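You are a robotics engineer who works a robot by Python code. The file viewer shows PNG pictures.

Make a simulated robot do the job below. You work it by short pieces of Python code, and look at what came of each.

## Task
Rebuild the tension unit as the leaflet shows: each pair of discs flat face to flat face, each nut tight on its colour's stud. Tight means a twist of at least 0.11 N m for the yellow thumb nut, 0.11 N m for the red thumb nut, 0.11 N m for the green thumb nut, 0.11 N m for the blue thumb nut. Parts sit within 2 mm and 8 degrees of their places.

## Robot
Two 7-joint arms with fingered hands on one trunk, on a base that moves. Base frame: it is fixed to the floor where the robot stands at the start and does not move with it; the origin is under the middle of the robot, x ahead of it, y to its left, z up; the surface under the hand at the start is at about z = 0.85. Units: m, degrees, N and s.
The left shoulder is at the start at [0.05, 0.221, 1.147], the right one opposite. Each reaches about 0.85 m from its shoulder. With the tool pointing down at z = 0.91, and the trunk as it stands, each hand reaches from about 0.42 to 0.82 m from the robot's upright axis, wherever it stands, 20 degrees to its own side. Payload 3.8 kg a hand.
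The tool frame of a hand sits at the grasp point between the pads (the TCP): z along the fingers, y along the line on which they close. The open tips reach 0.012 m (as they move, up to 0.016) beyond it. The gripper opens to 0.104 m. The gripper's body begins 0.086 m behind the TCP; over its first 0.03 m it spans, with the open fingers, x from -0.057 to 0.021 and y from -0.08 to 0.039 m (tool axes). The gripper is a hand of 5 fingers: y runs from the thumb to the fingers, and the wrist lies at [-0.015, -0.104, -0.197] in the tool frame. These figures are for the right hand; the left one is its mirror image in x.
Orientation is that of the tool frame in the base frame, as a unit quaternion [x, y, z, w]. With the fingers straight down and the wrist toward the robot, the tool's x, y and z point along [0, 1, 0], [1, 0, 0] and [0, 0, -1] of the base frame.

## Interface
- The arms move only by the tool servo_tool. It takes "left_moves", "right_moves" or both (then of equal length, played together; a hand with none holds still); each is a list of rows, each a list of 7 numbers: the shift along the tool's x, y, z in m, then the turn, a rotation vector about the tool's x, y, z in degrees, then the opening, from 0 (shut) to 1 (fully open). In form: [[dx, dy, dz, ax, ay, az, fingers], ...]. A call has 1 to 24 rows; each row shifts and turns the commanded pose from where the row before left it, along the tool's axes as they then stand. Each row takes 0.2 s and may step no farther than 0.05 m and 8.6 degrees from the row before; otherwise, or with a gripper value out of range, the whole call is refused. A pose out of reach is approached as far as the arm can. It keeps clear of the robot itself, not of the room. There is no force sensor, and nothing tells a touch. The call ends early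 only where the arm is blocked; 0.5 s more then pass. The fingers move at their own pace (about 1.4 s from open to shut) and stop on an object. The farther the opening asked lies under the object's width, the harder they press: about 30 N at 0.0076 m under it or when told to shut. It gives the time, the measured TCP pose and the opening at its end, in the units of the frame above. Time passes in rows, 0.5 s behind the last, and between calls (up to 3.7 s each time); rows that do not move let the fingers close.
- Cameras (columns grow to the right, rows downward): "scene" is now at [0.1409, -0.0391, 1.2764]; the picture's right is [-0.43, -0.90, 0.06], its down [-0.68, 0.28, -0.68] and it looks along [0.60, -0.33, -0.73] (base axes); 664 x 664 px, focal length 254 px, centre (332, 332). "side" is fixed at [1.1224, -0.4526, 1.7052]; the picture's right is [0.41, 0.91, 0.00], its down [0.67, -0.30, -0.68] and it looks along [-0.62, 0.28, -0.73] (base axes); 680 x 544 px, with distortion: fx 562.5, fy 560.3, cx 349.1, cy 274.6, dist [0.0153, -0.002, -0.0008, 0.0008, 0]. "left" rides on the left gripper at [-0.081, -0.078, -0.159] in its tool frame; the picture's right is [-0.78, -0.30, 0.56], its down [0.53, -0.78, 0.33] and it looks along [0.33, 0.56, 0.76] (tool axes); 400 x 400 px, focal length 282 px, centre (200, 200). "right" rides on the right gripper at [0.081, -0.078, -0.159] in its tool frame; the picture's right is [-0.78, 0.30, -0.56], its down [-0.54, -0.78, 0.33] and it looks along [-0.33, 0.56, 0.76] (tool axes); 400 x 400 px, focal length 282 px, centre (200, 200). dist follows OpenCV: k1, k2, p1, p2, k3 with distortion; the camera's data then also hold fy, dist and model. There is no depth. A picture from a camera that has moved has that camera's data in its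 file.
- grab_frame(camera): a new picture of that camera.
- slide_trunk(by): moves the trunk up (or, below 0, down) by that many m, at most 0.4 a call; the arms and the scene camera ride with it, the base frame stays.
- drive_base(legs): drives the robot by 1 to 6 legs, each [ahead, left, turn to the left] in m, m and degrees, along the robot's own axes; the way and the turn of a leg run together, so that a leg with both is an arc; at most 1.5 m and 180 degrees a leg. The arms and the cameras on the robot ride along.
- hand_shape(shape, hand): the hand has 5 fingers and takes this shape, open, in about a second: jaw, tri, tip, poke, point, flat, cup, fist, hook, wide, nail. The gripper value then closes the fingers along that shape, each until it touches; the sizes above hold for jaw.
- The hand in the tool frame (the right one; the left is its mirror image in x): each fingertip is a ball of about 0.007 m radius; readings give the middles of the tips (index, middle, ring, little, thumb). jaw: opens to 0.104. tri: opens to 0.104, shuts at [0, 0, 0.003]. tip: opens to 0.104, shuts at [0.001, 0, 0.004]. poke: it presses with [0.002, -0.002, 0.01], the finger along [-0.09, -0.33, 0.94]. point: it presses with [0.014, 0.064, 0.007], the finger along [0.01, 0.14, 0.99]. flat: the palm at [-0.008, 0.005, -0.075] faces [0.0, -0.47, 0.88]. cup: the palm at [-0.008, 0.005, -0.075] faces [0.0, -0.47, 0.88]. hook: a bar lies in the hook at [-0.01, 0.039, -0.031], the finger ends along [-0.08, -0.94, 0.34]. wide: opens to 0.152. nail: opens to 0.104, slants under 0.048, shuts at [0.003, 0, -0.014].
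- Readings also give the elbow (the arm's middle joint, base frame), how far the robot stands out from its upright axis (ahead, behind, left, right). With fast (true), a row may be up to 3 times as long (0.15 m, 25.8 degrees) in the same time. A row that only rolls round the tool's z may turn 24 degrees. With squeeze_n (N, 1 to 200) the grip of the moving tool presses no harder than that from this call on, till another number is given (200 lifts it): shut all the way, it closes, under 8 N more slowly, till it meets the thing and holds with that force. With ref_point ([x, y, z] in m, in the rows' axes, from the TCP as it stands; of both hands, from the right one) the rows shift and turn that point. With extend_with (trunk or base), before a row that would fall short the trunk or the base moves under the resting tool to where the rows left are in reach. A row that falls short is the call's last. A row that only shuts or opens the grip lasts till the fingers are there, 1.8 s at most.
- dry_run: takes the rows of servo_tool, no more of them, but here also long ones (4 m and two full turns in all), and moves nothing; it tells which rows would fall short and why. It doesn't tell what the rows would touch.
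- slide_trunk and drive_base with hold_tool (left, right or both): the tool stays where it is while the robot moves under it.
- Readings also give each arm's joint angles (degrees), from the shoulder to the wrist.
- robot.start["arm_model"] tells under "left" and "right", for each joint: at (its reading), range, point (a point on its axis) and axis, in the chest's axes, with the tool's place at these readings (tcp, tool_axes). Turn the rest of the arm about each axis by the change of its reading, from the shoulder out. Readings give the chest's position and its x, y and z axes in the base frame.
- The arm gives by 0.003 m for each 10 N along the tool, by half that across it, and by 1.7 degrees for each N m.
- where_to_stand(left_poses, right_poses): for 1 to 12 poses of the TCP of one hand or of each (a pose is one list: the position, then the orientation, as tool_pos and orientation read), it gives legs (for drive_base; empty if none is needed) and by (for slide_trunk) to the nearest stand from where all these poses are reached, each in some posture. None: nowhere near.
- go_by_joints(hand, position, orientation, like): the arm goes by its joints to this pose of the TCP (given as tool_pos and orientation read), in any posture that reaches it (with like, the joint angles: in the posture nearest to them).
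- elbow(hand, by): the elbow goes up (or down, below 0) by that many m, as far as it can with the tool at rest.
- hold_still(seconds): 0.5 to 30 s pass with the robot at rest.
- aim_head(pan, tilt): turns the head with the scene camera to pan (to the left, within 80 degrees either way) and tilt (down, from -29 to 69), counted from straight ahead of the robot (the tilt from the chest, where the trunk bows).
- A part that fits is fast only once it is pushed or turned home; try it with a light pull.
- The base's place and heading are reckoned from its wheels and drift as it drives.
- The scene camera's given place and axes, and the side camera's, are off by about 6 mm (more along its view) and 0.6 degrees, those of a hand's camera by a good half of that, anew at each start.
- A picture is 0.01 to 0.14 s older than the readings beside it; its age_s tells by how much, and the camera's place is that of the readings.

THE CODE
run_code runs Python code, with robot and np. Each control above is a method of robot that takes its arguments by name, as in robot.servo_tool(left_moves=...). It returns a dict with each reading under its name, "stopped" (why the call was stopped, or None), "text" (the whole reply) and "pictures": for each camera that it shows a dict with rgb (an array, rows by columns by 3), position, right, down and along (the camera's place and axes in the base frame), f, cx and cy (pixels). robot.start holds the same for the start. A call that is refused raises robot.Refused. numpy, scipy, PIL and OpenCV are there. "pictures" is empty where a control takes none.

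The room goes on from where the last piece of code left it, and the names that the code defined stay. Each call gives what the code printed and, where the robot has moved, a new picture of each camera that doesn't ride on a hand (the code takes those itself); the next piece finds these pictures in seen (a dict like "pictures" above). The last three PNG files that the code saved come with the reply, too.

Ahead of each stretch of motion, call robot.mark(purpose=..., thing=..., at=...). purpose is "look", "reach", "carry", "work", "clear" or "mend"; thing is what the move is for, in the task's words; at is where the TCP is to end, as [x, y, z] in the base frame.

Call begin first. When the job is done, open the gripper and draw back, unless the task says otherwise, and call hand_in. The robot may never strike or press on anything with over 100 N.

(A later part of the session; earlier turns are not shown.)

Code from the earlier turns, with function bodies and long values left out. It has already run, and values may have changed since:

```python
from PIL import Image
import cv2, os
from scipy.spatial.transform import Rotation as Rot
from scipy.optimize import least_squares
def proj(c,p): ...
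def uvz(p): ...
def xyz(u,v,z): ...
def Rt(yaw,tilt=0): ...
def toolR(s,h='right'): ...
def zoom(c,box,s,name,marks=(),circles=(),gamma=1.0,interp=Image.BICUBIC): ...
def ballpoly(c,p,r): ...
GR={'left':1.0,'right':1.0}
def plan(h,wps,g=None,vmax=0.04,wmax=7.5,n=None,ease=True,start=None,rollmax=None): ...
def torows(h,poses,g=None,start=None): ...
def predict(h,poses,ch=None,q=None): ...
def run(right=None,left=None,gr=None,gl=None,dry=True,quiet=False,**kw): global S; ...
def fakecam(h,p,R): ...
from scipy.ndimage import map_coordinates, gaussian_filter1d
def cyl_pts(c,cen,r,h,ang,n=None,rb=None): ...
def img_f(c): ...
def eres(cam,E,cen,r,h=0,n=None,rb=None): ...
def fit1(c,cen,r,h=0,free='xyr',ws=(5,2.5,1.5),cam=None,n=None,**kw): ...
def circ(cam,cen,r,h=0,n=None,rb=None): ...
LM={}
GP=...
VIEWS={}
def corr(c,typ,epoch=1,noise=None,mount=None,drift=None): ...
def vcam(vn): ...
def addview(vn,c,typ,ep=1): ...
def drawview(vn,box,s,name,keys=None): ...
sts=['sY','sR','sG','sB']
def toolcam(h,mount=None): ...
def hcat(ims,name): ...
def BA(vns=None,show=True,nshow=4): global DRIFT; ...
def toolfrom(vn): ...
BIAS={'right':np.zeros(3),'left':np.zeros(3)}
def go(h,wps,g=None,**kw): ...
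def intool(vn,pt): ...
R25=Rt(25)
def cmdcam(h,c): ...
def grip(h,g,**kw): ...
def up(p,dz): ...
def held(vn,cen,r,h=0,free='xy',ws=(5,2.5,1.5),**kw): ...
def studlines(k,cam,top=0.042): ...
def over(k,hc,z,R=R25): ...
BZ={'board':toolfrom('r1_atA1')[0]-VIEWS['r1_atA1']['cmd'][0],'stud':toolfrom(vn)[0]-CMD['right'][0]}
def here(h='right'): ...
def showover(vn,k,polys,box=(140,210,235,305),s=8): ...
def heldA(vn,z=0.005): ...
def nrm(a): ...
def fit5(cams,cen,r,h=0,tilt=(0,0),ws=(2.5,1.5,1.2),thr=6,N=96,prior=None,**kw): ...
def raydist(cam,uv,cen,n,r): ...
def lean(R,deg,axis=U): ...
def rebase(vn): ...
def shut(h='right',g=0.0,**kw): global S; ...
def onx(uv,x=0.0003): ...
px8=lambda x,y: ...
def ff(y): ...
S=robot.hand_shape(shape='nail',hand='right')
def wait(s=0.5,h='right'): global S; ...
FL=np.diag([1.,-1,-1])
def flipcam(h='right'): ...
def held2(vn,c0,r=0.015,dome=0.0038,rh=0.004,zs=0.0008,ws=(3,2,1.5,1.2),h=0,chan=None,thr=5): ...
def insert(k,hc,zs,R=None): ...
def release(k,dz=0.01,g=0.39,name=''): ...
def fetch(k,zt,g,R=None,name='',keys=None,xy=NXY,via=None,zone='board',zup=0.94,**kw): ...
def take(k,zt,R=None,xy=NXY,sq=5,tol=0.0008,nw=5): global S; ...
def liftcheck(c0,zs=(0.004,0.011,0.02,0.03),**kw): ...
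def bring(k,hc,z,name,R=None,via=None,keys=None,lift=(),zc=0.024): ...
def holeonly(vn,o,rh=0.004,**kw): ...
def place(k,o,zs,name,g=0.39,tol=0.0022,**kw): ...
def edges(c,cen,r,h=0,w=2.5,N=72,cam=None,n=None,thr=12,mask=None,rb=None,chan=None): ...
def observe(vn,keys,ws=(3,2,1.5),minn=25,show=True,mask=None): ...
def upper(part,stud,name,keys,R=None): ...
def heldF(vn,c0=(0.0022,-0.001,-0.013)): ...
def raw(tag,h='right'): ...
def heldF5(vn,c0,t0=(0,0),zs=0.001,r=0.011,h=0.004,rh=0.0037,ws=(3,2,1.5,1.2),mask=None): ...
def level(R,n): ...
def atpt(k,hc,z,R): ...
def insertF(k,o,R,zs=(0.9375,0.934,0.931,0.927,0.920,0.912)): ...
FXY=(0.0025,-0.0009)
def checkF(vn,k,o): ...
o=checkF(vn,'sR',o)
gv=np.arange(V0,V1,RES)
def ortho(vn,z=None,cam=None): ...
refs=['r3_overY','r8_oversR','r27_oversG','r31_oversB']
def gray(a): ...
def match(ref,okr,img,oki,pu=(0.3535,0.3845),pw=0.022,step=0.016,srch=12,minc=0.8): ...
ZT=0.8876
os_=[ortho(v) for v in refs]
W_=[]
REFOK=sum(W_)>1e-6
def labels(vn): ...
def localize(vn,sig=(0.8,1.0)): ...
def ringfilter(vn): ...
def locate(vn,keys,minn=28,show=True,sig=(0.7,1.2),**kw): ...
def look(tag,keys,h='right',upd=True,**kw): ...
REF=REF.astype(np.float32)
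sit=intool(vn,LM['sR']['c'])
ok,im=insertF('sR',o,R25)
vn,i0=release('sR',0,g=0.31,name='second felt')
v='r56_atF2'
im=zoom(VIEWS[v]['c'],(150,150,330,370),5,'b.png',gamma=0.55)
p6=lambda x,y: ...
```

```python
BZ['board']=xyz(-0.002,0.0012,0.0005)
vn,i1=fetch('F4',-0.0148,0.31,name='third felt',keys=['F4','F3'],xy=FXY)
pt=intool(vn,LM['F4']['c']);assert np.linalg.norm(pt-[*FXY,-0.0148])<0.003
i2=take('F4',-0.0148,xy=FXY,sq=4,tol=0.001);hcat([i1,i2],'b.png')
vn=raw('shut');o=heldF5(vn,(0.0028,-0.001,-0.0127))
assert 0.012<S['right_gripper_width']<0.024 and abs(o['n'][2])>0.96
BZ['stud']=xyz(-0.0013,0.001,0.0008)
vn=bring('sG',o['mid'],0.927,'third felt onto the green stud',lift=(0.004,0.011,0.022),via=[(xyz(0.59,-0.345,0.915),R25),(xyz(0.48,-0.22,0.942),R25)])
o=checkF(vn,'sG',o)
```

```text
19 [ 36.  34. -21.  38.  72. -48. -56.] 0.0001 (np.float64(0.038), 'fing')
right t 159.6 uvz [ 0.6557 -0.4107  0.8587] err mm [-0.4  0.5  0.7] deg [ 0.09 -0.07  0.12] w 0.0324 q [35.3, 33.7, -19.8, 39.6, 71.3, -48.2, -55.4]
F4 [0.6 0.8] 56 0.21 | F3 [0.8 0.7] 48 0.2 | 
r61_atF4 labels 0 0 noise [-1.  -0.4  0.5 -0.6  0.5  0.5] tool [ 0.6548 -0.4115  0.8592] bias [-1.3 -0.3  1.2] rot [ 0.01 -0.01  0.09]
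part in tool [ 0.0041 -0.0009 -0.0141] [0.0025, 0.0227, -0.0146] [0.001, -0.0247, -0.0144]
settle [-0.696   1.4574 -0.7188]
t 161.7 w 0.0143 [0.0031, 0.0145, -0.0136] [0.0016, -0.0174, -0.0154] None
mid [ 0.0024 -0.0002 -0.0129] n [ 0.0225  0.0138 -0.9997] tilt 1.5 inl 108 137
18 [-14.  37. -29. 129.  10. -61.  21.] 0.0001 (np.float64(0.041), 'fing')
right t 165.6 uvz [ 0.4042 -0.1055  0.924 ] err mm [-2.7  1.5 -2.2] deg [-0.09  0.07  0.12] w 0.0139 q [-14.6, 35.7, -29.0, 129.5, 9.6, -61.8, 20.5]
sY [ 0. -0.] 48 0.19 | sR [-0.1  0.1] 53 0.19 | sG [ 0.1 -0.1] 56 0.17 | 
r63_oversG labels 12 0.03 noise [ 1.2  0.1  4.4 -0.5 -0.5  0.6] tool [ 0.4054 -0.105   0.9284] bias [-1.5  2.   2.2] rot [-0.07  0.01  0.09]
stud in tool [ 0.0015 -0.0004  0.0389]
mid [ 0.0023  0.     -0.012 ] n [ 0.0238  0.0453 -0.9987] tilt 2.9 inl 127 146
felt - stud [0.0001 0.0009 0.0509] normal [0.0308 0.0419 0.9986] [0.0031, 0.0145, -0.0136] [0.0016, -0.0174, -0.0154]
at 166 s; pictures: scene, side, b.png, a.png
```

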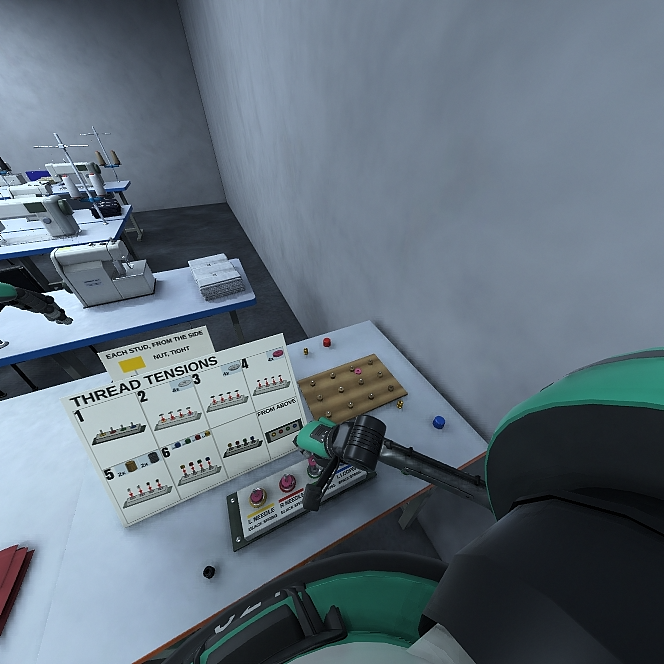

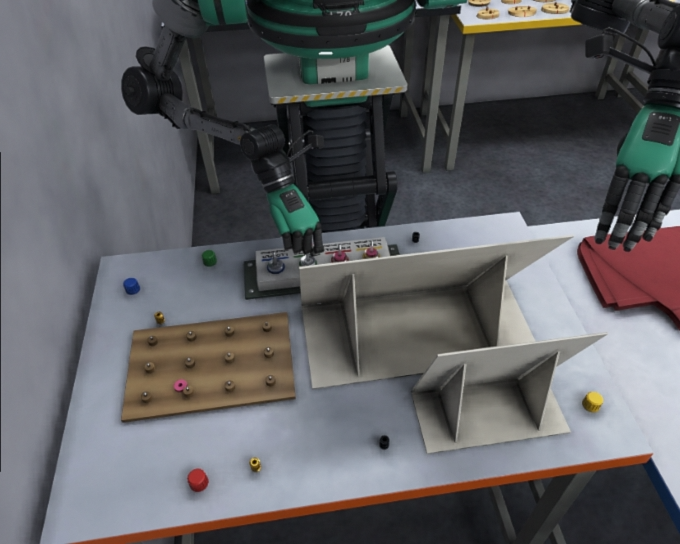

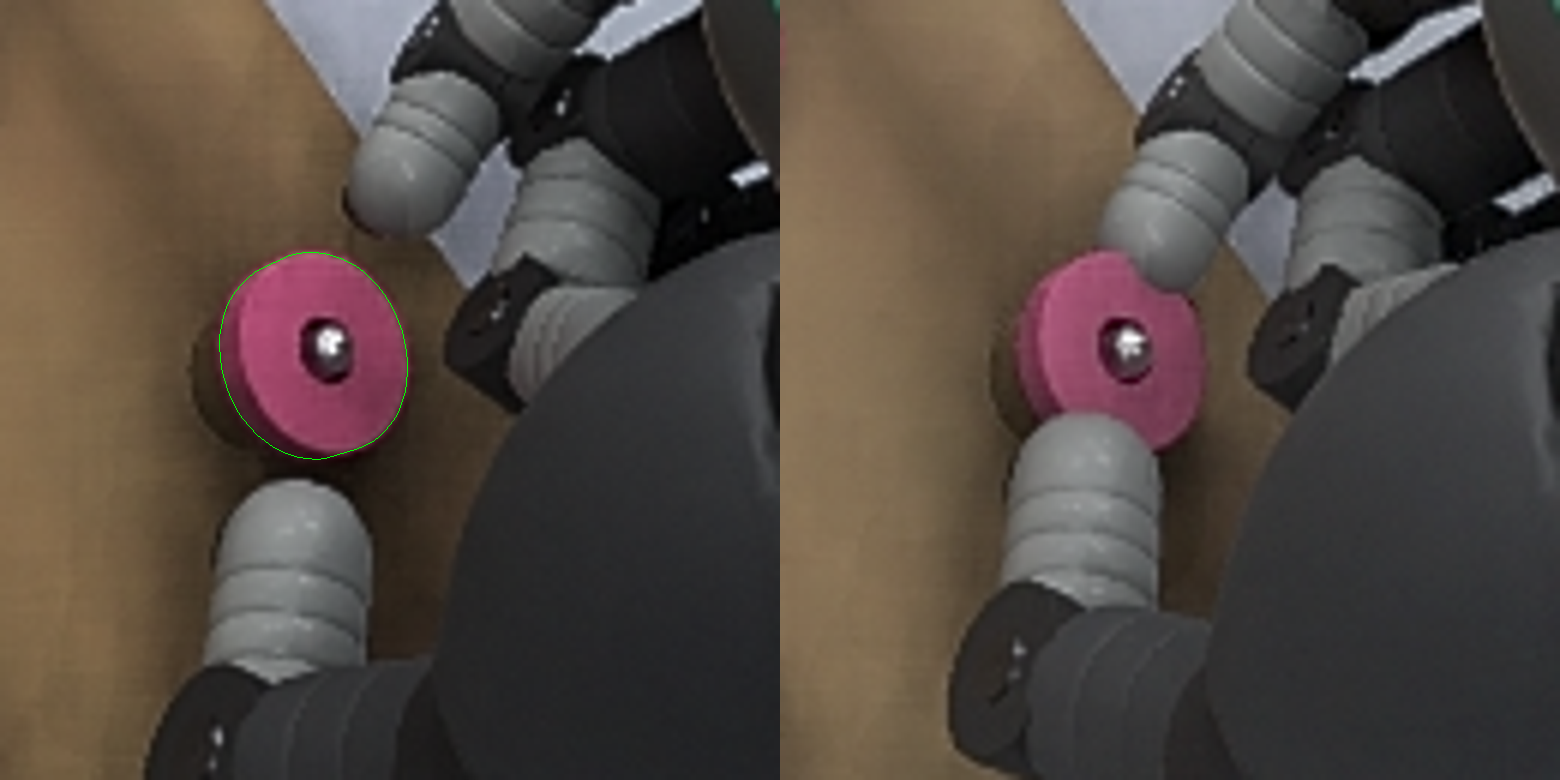

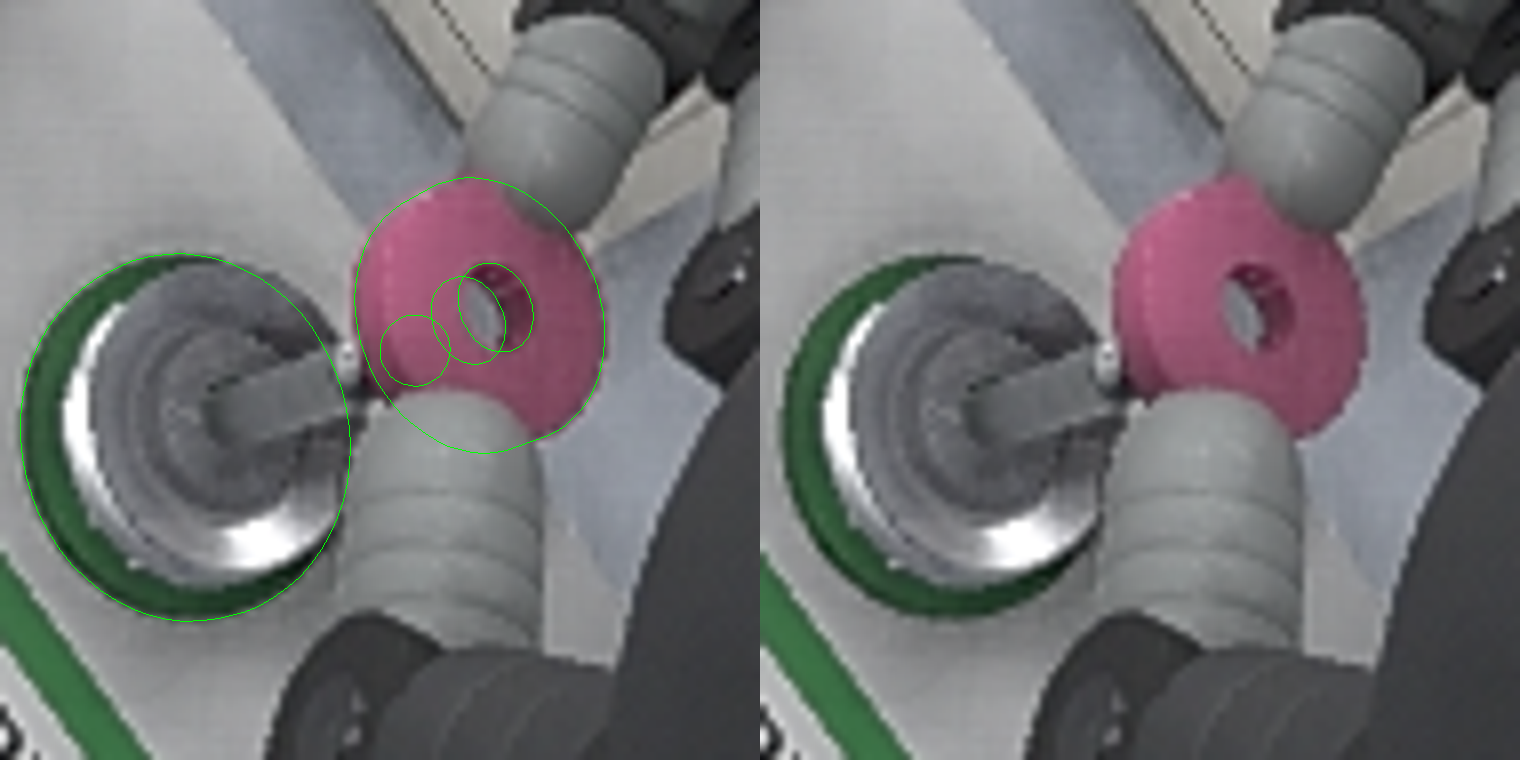

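```python
o['mid']=np.array([0.0026,-0.0004,-0.0126])
ok,i1=insertF('sG',o,R25);i1.save('a.png');assert ok
vn,i2=release('sG',0,g=0.31,name='third felt');hcat([i1,i2],'a.png')
# pegs as landmarks for the board
for k in ['A1','A2','A3','A4','B1','B2','B3','B4','F1','F2','F4']: LM['p'+k]=dict(c=np.r_[LM[k]['c'][:2],0.8686],g='P')
LM['pF3']=dict(c=np.r_[(LM['F2']['c']+LM['F4']['c'])[:2]/2,0.8686],g='P');GP['P']=dict(z=0.8686,r=0.0081,h=0.0)
Rm=Rt(-47);BZ['board']=xyz(-0.0005,0.0,0.0005)
vn,i1=fetch('F3',0.006,0.31,name='fourth felt, lying loose on the board',keys=['F3'],xy=FXY,R=Rm,via=[(xyz(0.45,-0.17,0.953),Rt(12)),(xyz(0.55,-0.29,0.93),Rt(-25))])
drawview(vn,(0,100,330,400),4,'b.png',[k for k in LM if k[0]=='p']+['F3'])
```

```text
right t 167.2 uvz [ 0.4053 -0.1078  0.8987] err mm [-2.   0.3  1.5] deg [0.   0.   0.12] w 0.014 q [-15.4, 35.2, -29.7, 125.0, 8.5, -56.7, 20.1]
mid [ 0.0029  0.     -0.0124] n [-0.0048  0.0547 -0.9985] tilt 3.1 inl 88 108
felt - stud [ 0.0001 -0.0009  0.0212] dw 0.0001
t 168.7 w 0.0324 [0.0021, 0.0244, -0.0132] [-0.0084, -0.004, -0.0476] [0.0016, -0.0238, -0.0152] None
16 [ 19.  18. -10.  72. -11. -67.  58.] 0.0 (np.float64(0.049), 'fing')
right t 172.4 uvz [ 0.6355 -0.354   0.8687] err mm [-0.6  1.  -0.3] deg [ 0.05 -0.22 -0.04] w 0.0322 q [18.9, 16.8, -9.1, 72.4, -11.7, -66.7, 57.5]
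F3 [0.  0.7] 48 0.15 | 
r66_atF3 labels 0 0 noise [-0.1 -0.4  0.3 -0.3  0.  -0. ] tool [ 0.6355 -0.3545  0.869 ] bias [-0.6  0.5  0. ] rot [ 0.01 -0.11 -0.02]
part in tool [ 0.0022 -0.0005  0.0055] [0.0021, 0.0244, -0.0132] [0.0016, -0.0238, -0.0152]
at 172 s; pictures: scene, side, a.png, b.png
```

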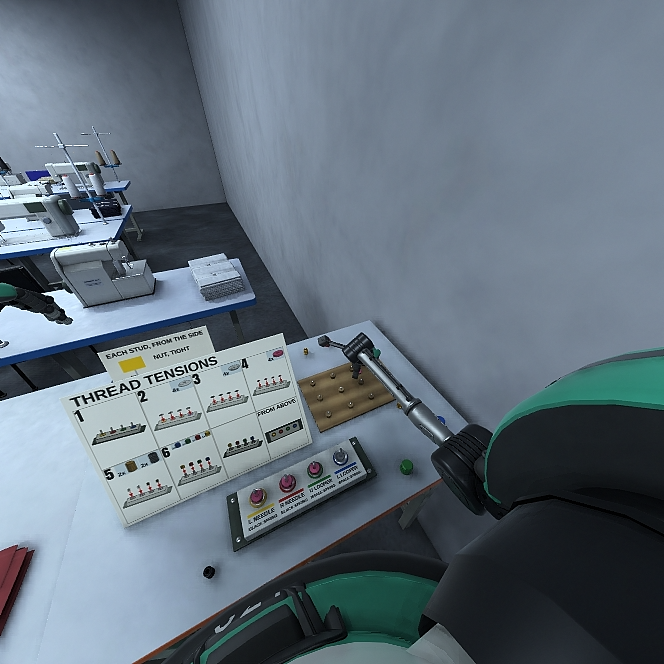

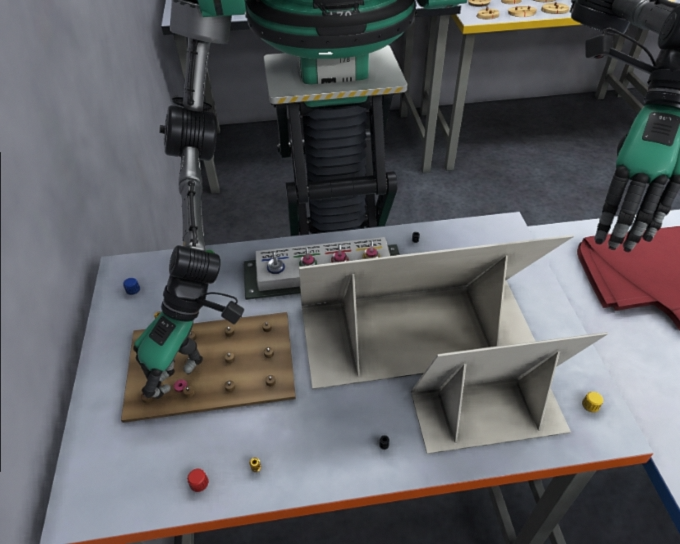

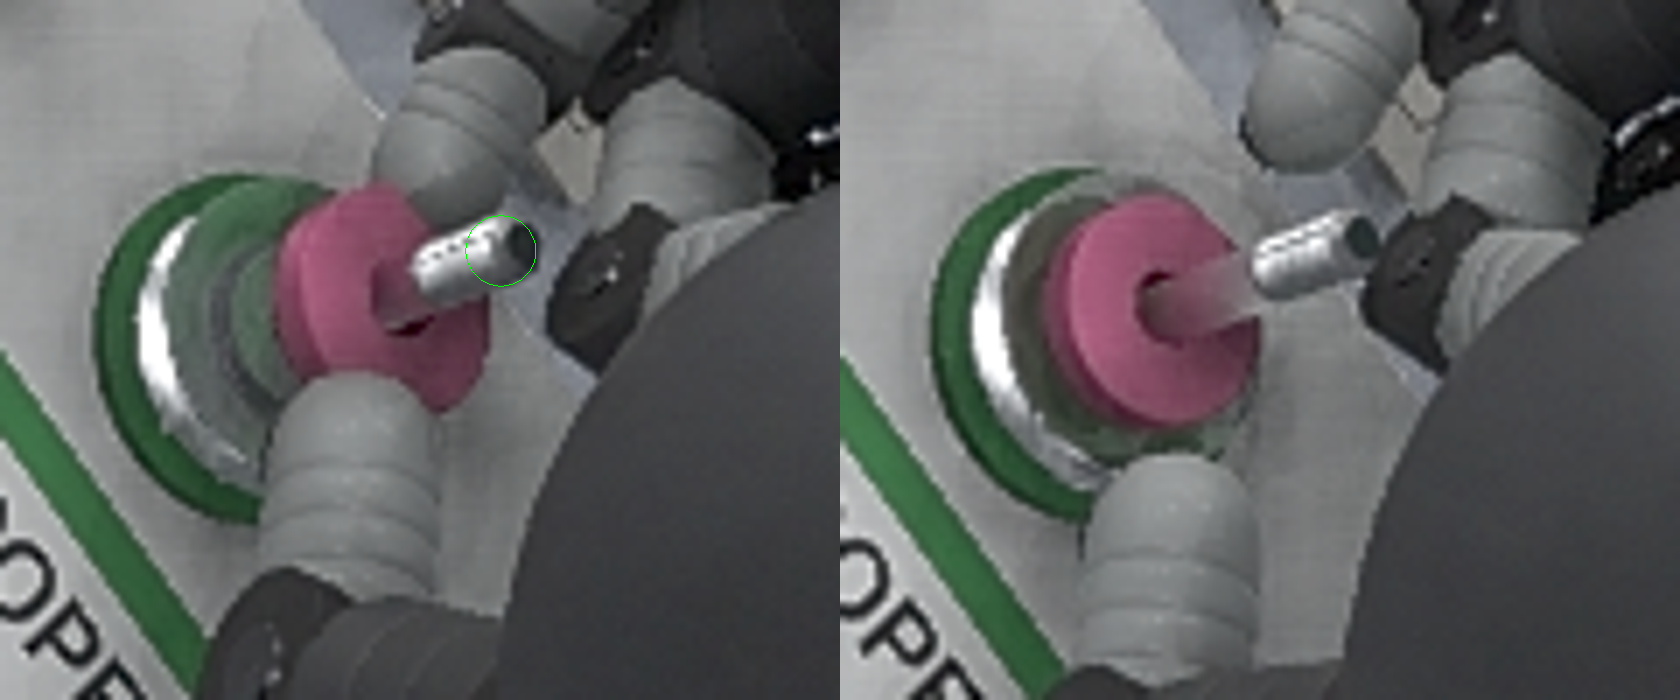

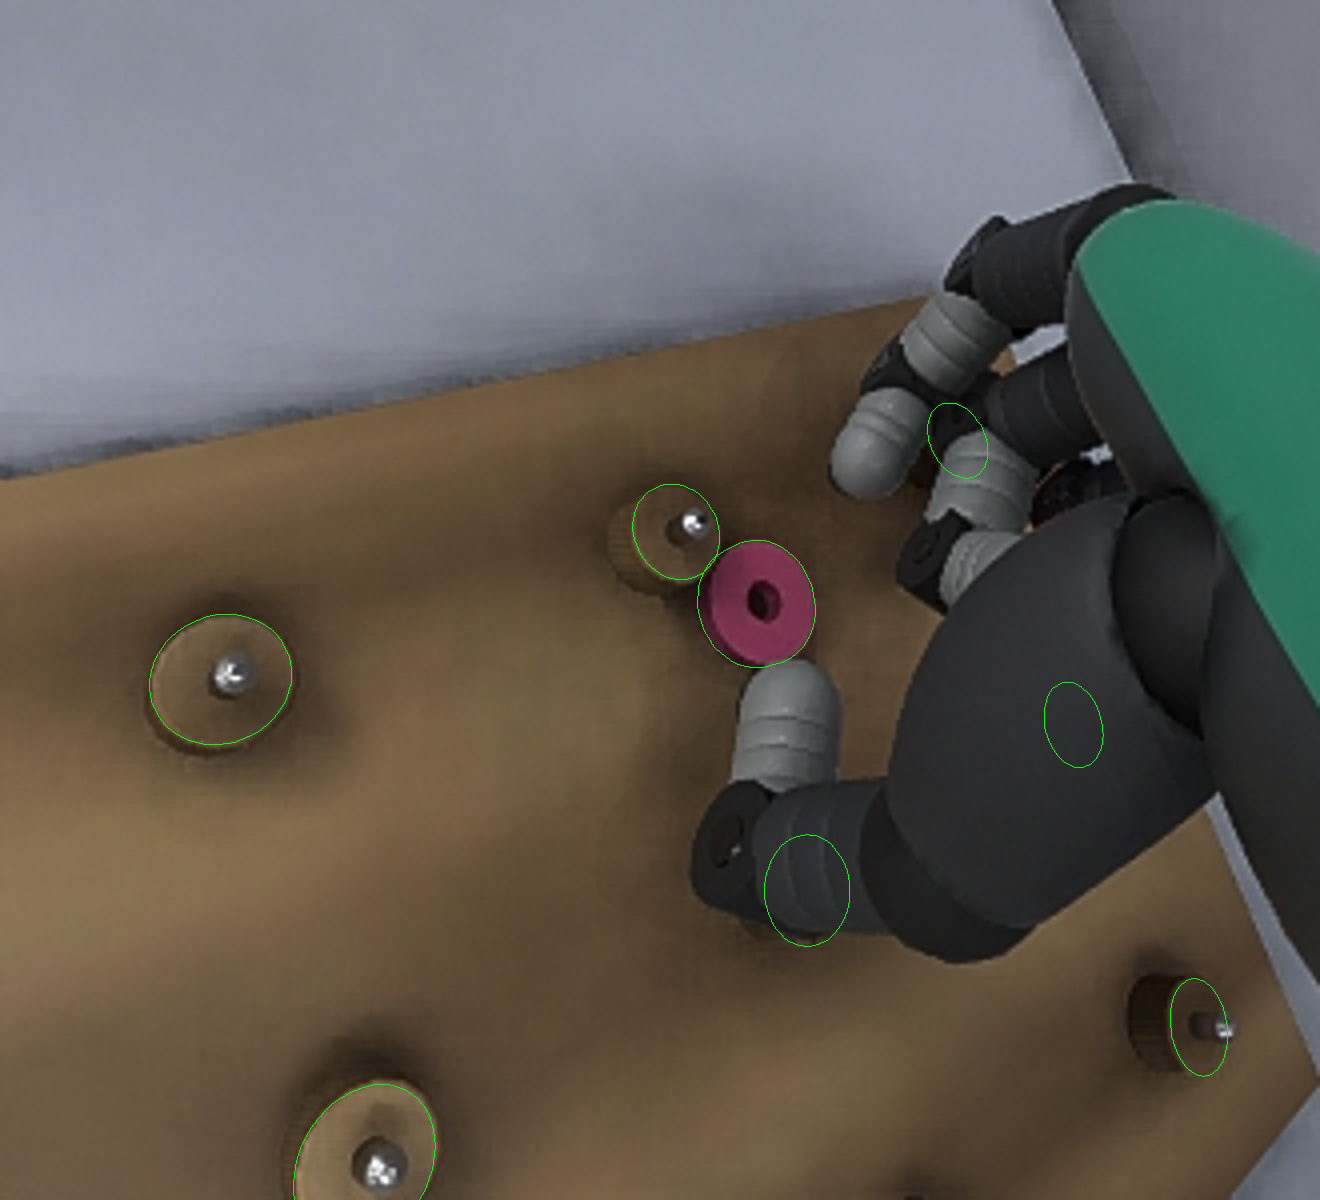

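```python
t=np.r_[(LM['F3']['c']-Rm@np.array([0.0024,-0.0008,0]))[:2],0.8497]-BIAS['right']
run([(up(t,0.009),Rm),(up(t,0.003),Rm),(t,Rm)],dry=False)
vn=raw('onb');i1=zoom(VIEWS[vn]['c'],(160,195,270,305),7,None,gamma=0.7)
S=robot.servo_tool(right_moves=[[0,0,0,0,0,0,0.0]]*5,squeeze_n=4);GR['right']=0.0
print(S['right_gripper_width'],S['right_fingertips'])
vn=raw('shut');i2=zoom(VIEWS[vn]['c'],(160,195,270,305),7,None,gamma=0.7);hcat([i1,i2],'b.png')
assert 0.010<S['right_gripper_width']<0.026
robot.mark(purpose='carry',thing='fourth felt onto the blue stud',at=[float(x) for x in np.round(np.r_[LM['sB']['c'][:2],0.9],3)])
p0=here();run([(up(p0,z),Rm) for z in (0.005,0.012,0.02,0.028,0.038)],dry=False)
vn=raw('lift');o=heldF5(vn,(0.0024,-0.001,-0.009));print(S['right_fingertips'])
zoom(VIEWS[vn]['c'],(160,195,260,295),8,'a.png',circles=o['polys'],gamma=0.7)
```

```text
right t 173.2 uvz [ 0.6356 -0.3551  0.8509] err mm [-0.6  0.4  1.2] deg [-0.06 -0.25 -0.04] w 0.0324 q [19.4, 16.2, -9.5, 68.5, -12.7, -63.4, 58.6]
0.0175 [[0.0034, 0.0145, -0.0137], [-0.0084, -0.0038, -0.0508], [-0.0256, -0.007, -0.0586], [-0.0357, -0.0075, -0.064], [0.0012, -0.0171, -0.0146]]
right t 176.2 uvz [ 0.6344 -0.3547  0.8886] err mm [-1.8  0.8  0.9] deg [ 0.05 -0.22 -0.16] w 0.0151 q [18.5, 17.1, -8.3, 75.9, -11.1, -69.6, 55.9]
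mid [ 0.0061 -0.0008 -0.0077] n [ 0.1762  0.0747 -0.9815] tilt 11.0 inl 142 153
[[0.0029, 0.0136, -0.0141], [-0.0089, -0.0023, -0.0542], [-0.0244, -0.0051, -0.0604], [-0.0373, -0.0076, -0.0666], [0.0017, -0.016, -0.0144]]
at 176 s; pictures: scene, side, b.png, a.png
```

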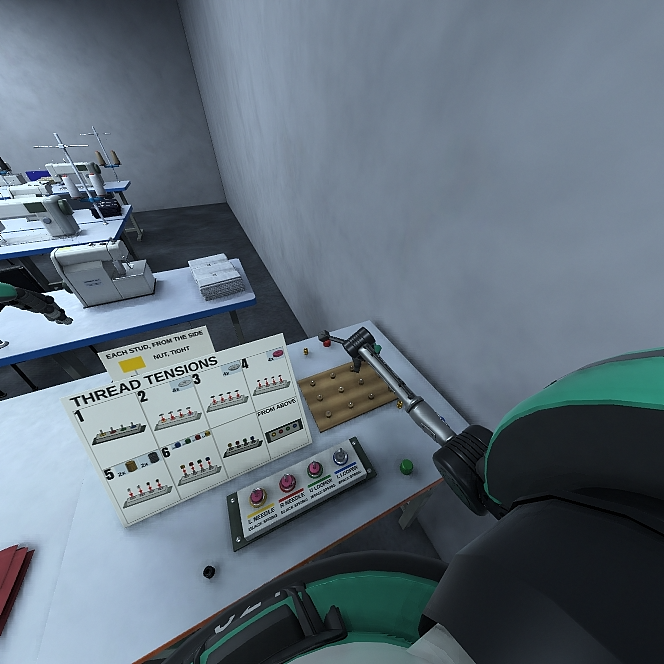

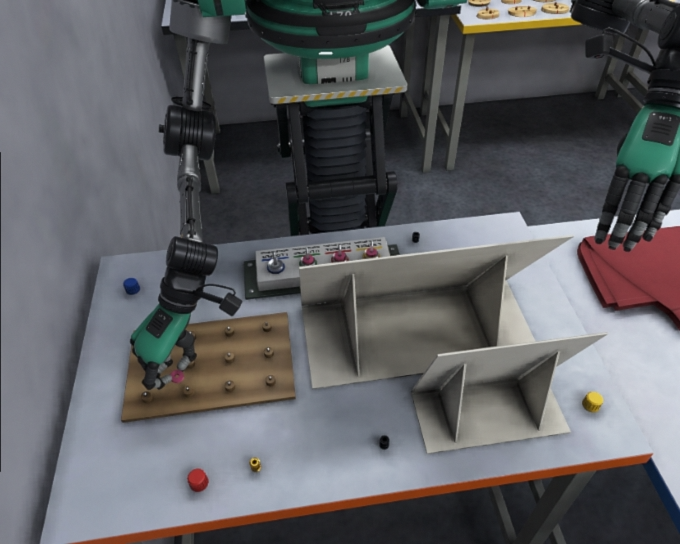

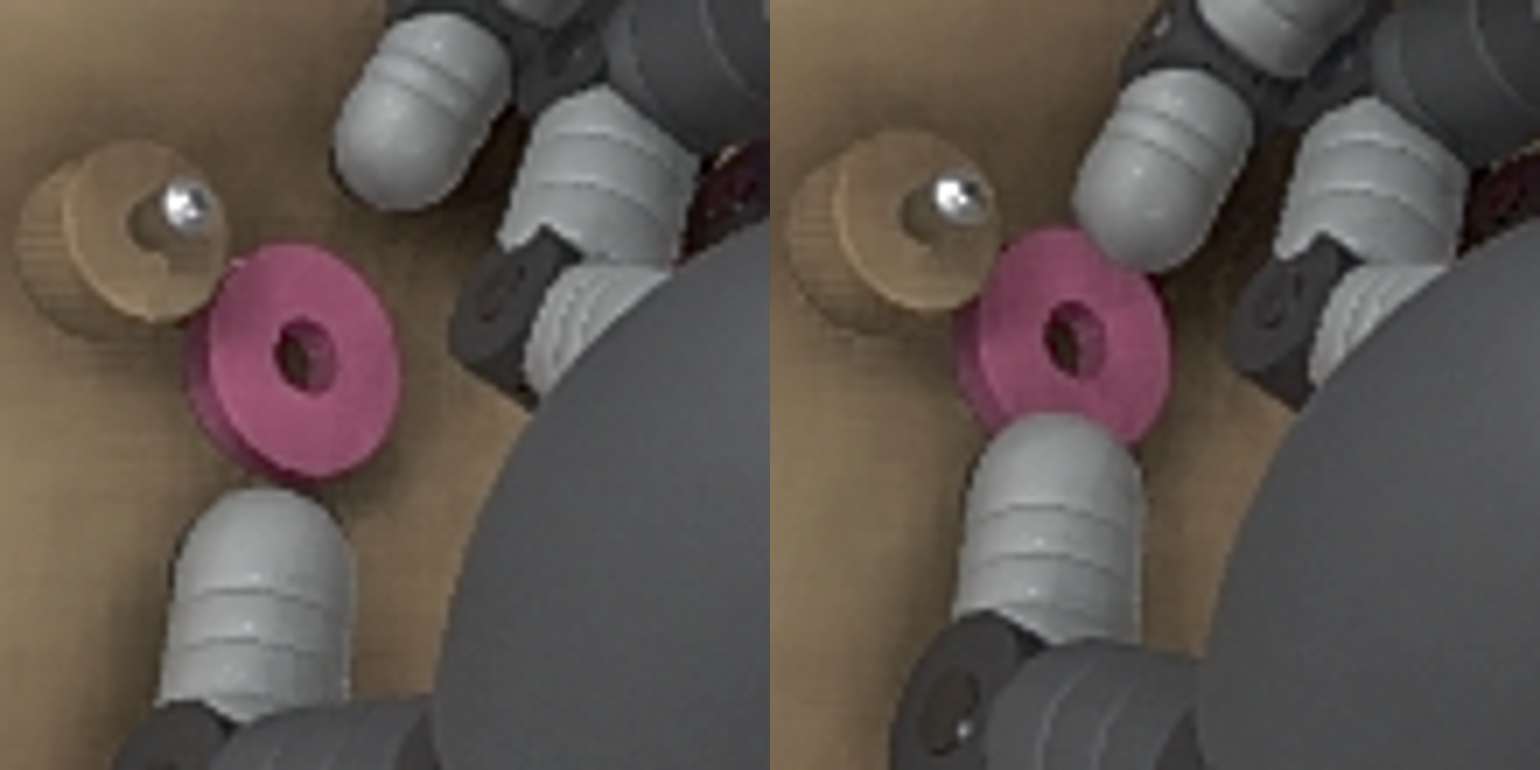

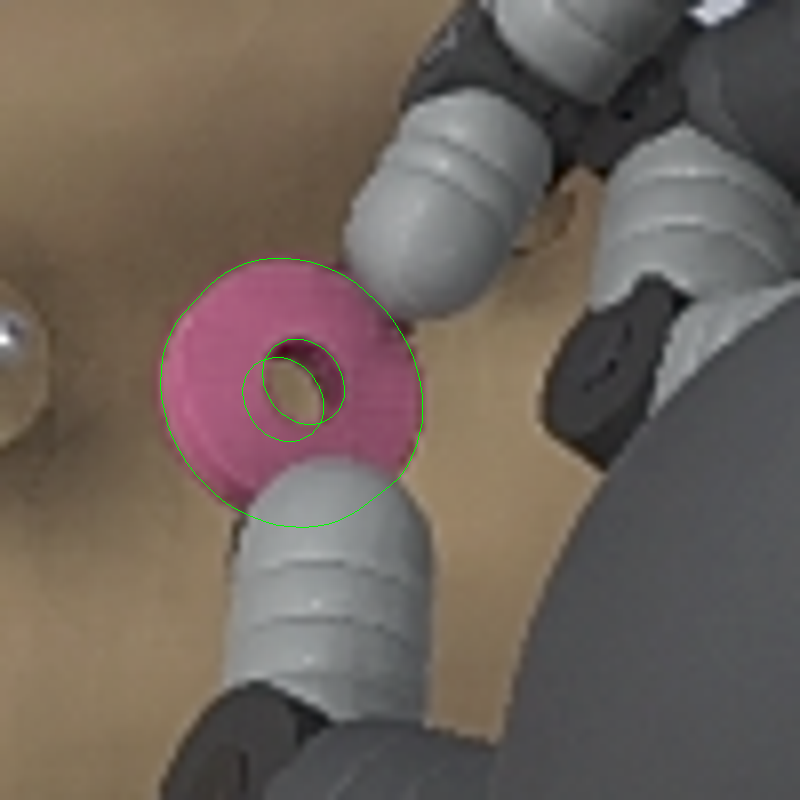

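```python
ps=plan('right',[(xyz(0.585,-0.30,0.893),Rt(-28)),(xyz(0.545,-0.255,0.897),Rt(-10))],ease=False)
run(ps,squeeze_n=3)
vn=raw('mid');o1=heldF5(vn,o['mid'],(FL@o['n'])[:2]);print(S['right_fingertips'])
zoom(VIEWS[vn]['c'],(160,195,260,295),8,'a.png',circles=o1['polys'],gamma=0.7)
```

```text
right t 177.9 uvz [ 0.5421 -0.2552  0.8961] err mm [-2.9 -0.2 -0.9] deg [-0.04 -0.16  0.23] w 0.0151 q [-2.5, 28.2, -14.2, 105.4, 6.9, -62.4, 33.8]
mid [ 0.0059 -0.0003 -0.0072] n [ 0.1522  0.0485 -0.9872] tilt 9.2 inl 140 149
[[0.0029, 0.0136, -0.0141], [-0.0089, -0.0023, -0.0542], [-0.0244, -0.0051, -0.0604], [-0.0373, -0.0076, -0.0666], [0.0017, -0.016, -0.0144]]
at 178 s; pictures: scene, side, a.png
```

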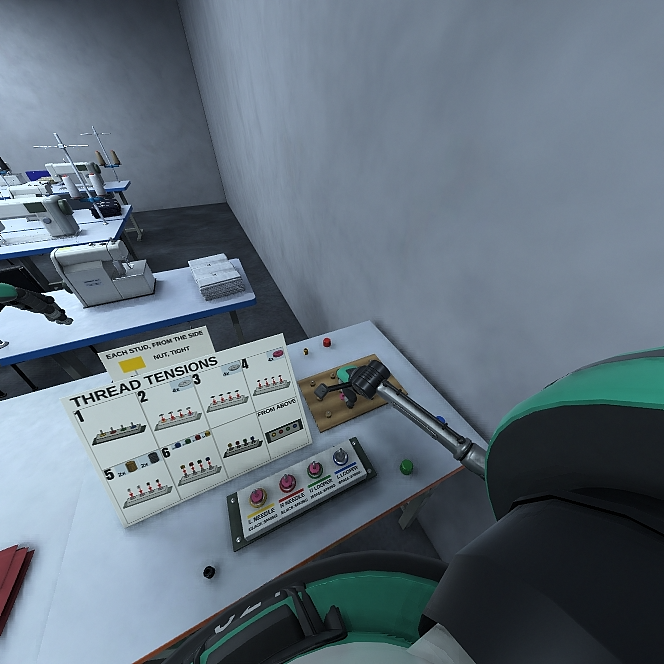

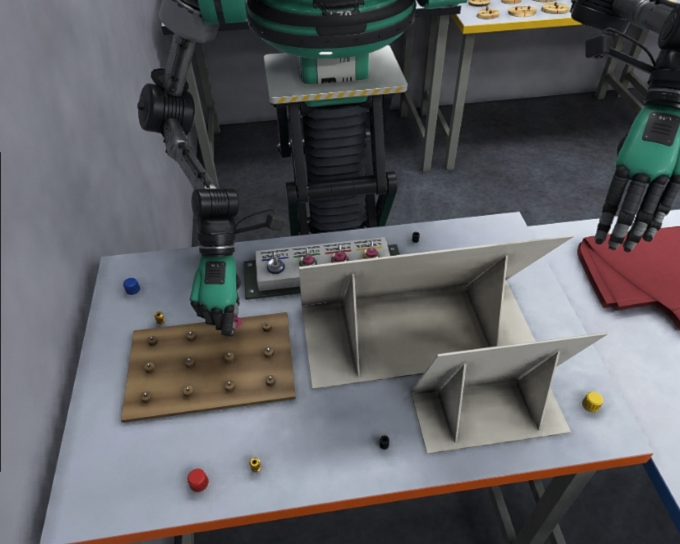

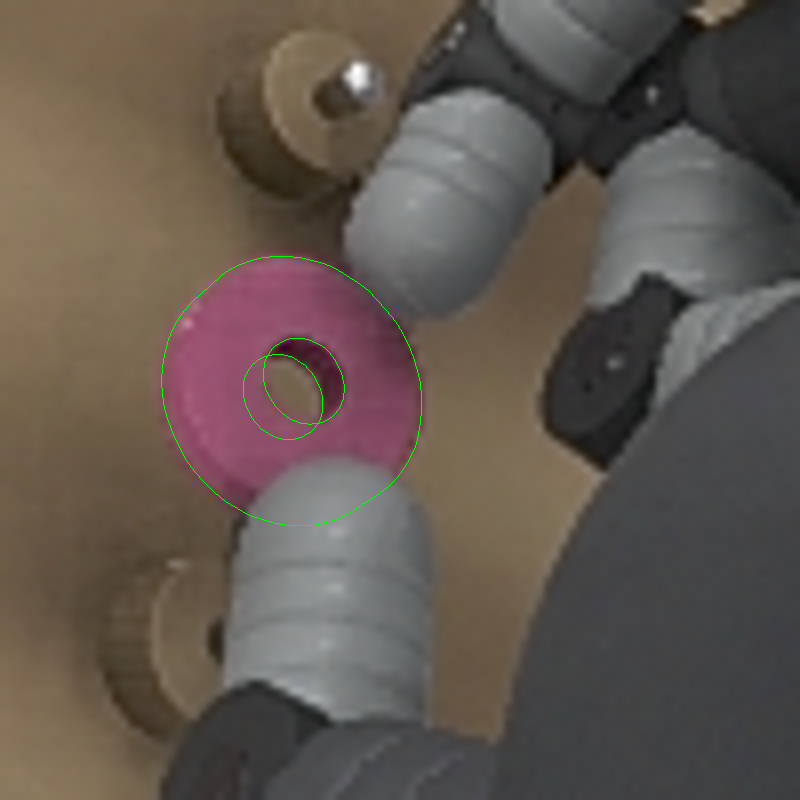

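```python
Rv=level(R25,o1['n'])
print(np.degrees(np.arccos(-Rv[2,2])))
vn=bring('sB',o1['mid'],0.9325,'felt on the blue stud',R=Rv)
o2=checkF(vn,'sB',o1)
```

```text
9.193470375617954
11 [-27.  46. -10. 128.  36. -46.  10.] 0.0001 (np.float64(0.074), 'fing')
right t 180.5 uvz [ 0.4077 -0.1747  0.9315] err mm [-0.2  0.   1.2] deg [ 0.13 -0.05 -0.09] w 0.015 q [-26.7, 46.1, -9.9, 128.4, 36.0, -46.5, 10.1]
sY [-0.1 -0.3] 35 0.21 | sR [-0.1  0. ] 49 0.21 | sG [-0.1 -0. ] 57 0.22 | sB [0.1 0. ] 54 0.26 | 
r71_oversB labels 9 0.04 noise [-0.1  1.   0.1  0.2 -0.1  0.6] tool [ 0.4073 -0.1737  0.9316] bias [-0.6  1.   1.3] rot [ 0.07 -0.03 -0.01]
stud in tool [-0.0005 -0.0032  0.0423]
mid [ 0.0054  0.0004 -0.0057] n [ 0.1478  0.0556 -0.9875] tilt 9.1 inl 124 147
felt - stud [ 0.0017 -0.0009  0.0485] normal [ 0.0082 -0.0024  1.    ] [0.0029, 0.0136, -0.0141] [0.0017, -0.016, -0.0144]
at 181 s; pictures: scene, side, a.png
```

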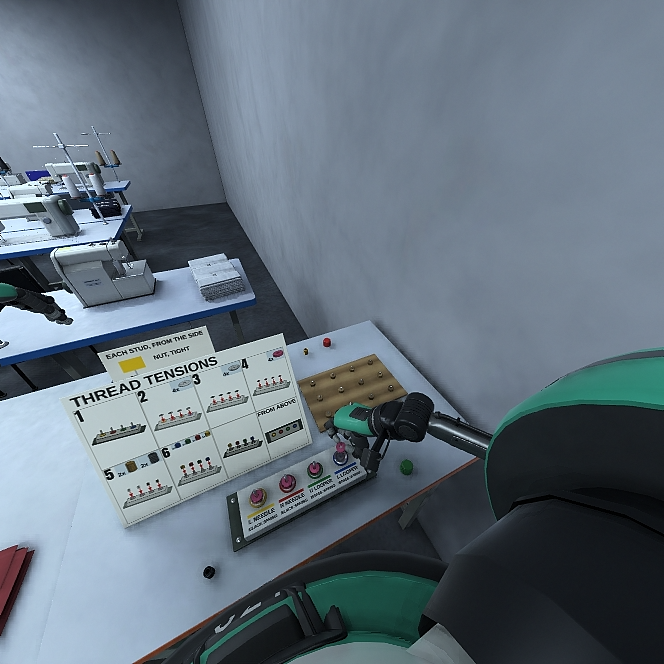

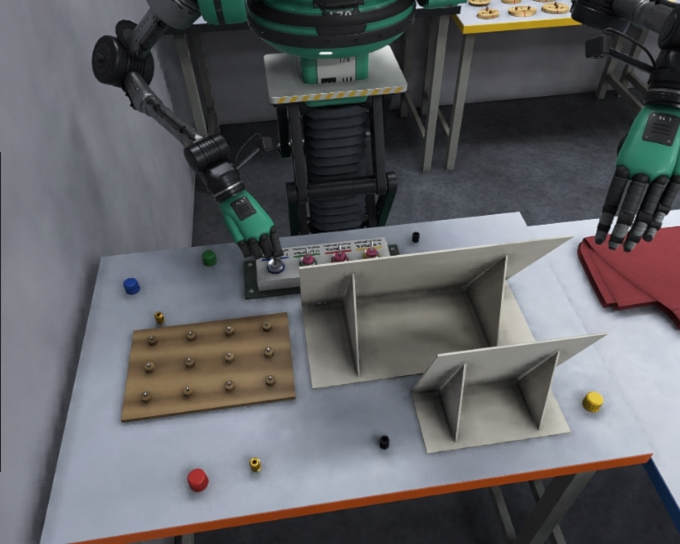

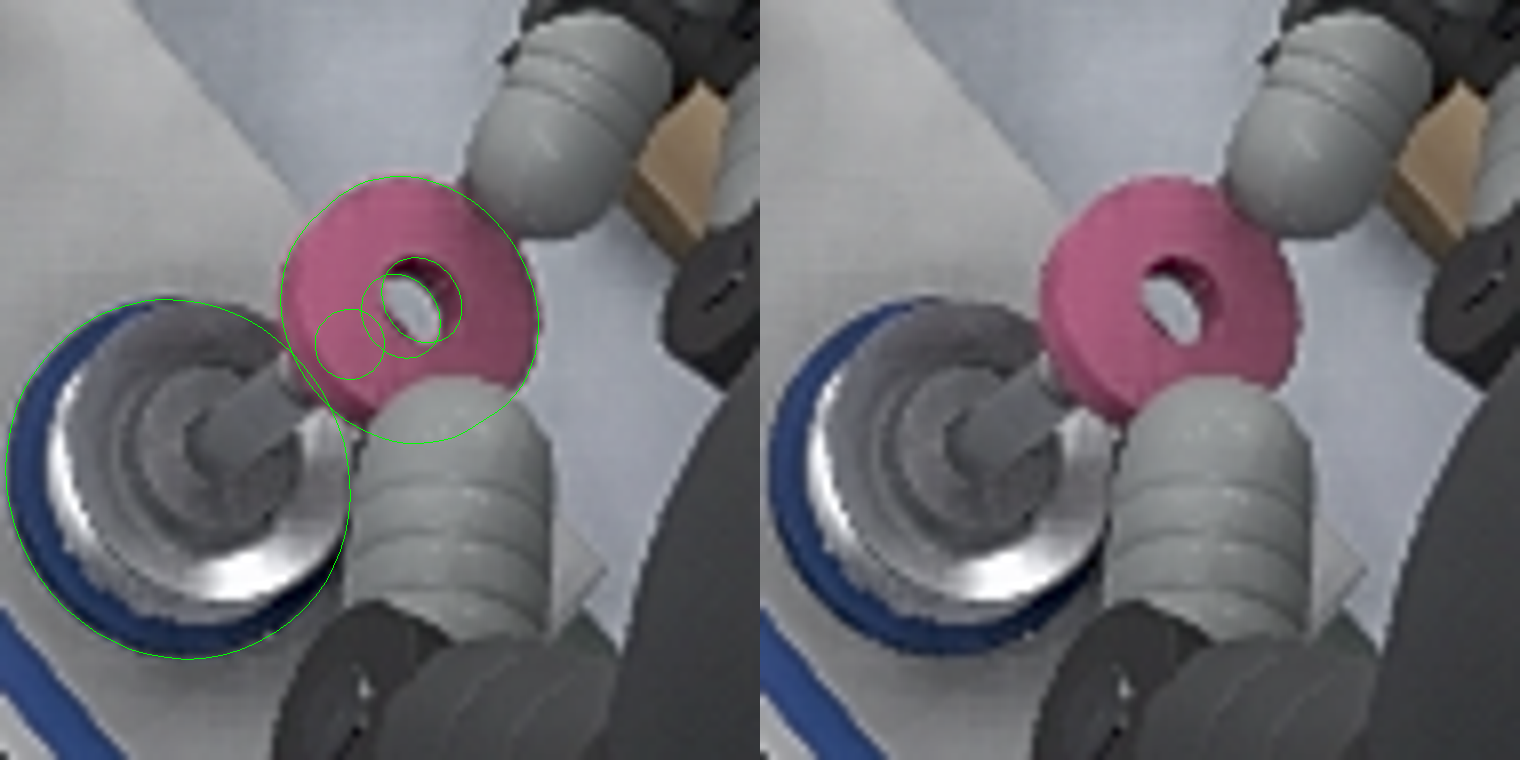

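```python
ims=[]
for v in ['r53_leanY','r54_insY','r58_oversR','r59_insR','r63_oversG','r64_insG','r69_lift','r70_mid','r71_oversB']:
    ft=VIEWS[v]['S']['right_fingertips']
    print(v,ft[0],ft[4],VIEWS[v]['S']['right_gripper_width'])
    c0=(0.0057,0,-0.007) if v[:3] in('r69','r70','r71') else (0.003,-0.001,-0.008)
    for zs in (0.01,):
        o=heldF5(v,c0,(0,0),zs=zs,ws=(4,3,2,1.5,1.2))
    ims.append(zoom(VIEWS[v]['c'],(165,205,235,275),7,None,circles=o['polys'],gamma=0.8))
W=Image.new('RGB',(490*3,490*3))
for i,im in enumerate(ims): W.paste(im,(490*(i%3),490*(i//3)))
W.save('a.png')
```

```text
r53_leanY [0.0028, 0.0135, -0.0129] [0.0021, -0.0165, -0.0139] 0.0127
mid [ 0.0014 -0.0001 -0.0079] n [ 0.1255 -0.2715 -0.9542] tilt 17.4 inl 119 137
r54_insY [0.0028, 0.0135, -0.0129] [0.0017, -0.0164, -0.0145] 0.0127
mid [ 0.0012  0.0002 -0.0078] n [ 0.1144 -0.2617 -0.9583] tilt 16.6 inl 82 92
r58_oversR [0.0033, 0.014, -0.0133] [0.0028, -0.0171, -0.0145] 0.0146
mid [ 0.0028  0.0005 -0.0106] n [ 0.0348  0.0277 -0.999 ] tilt 2.6 inl 127 147
r59_insR [0.0033, 0.014, -0.0133] [0.0028, -0.0171, -0.0145] 0.0146
mid [ 0.0029  0.0001 -0.011 ] n [ 0.0077  0.0317 -0.9995] tilt 1.9 inl 80 100
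r63_oversG [0.0031, 0.0145, -0.0136] [0.0016, -0.0174, -0.0154] 0.0139
mid [ 0.0018  0.0005 -0.0112] n [ 0.0366  0.0414 -0.9985] tilt 3.2 inl 123 145
r64_insG [0.0031, 0.0145, -0.0136] [0.0032, -0.0166, -0.0153] 0.014
mid [ 0.0027  0.0002 -0.012 ] n [ 0.0016  0.0537 -0.9986] tilt 3.1 inl 84 108
r69_lift [0.0029, 0.0136, -0.0141] [0.0017, -0.016, -0.0144] 0.0151
mid [ 0.0054  0.0002 -0.006 ] n [ 0.1964  0.057  -0.9789] tilt 11.8 inl 141 153
r70_mid [0.0029, 0.0136, -0.0141] [0.0017, -0.016, -0.0144] 0.0151
mid [ 0.0056  0.     -0.0065] n [ 0.1584  0.0388 -0.9866] tilt 9.4 inl 140 149
r71_oversB [0.0029, 0.0136, -0.0141] [0.0017, -0.016, -0.0144] 0.015
mid [ 0.0041  0.002  -0.0028] n [ 0.1827  0.0239 -0.9829] tilt 10.6 inl 126 150
at 181 s; pictures: a.png
```

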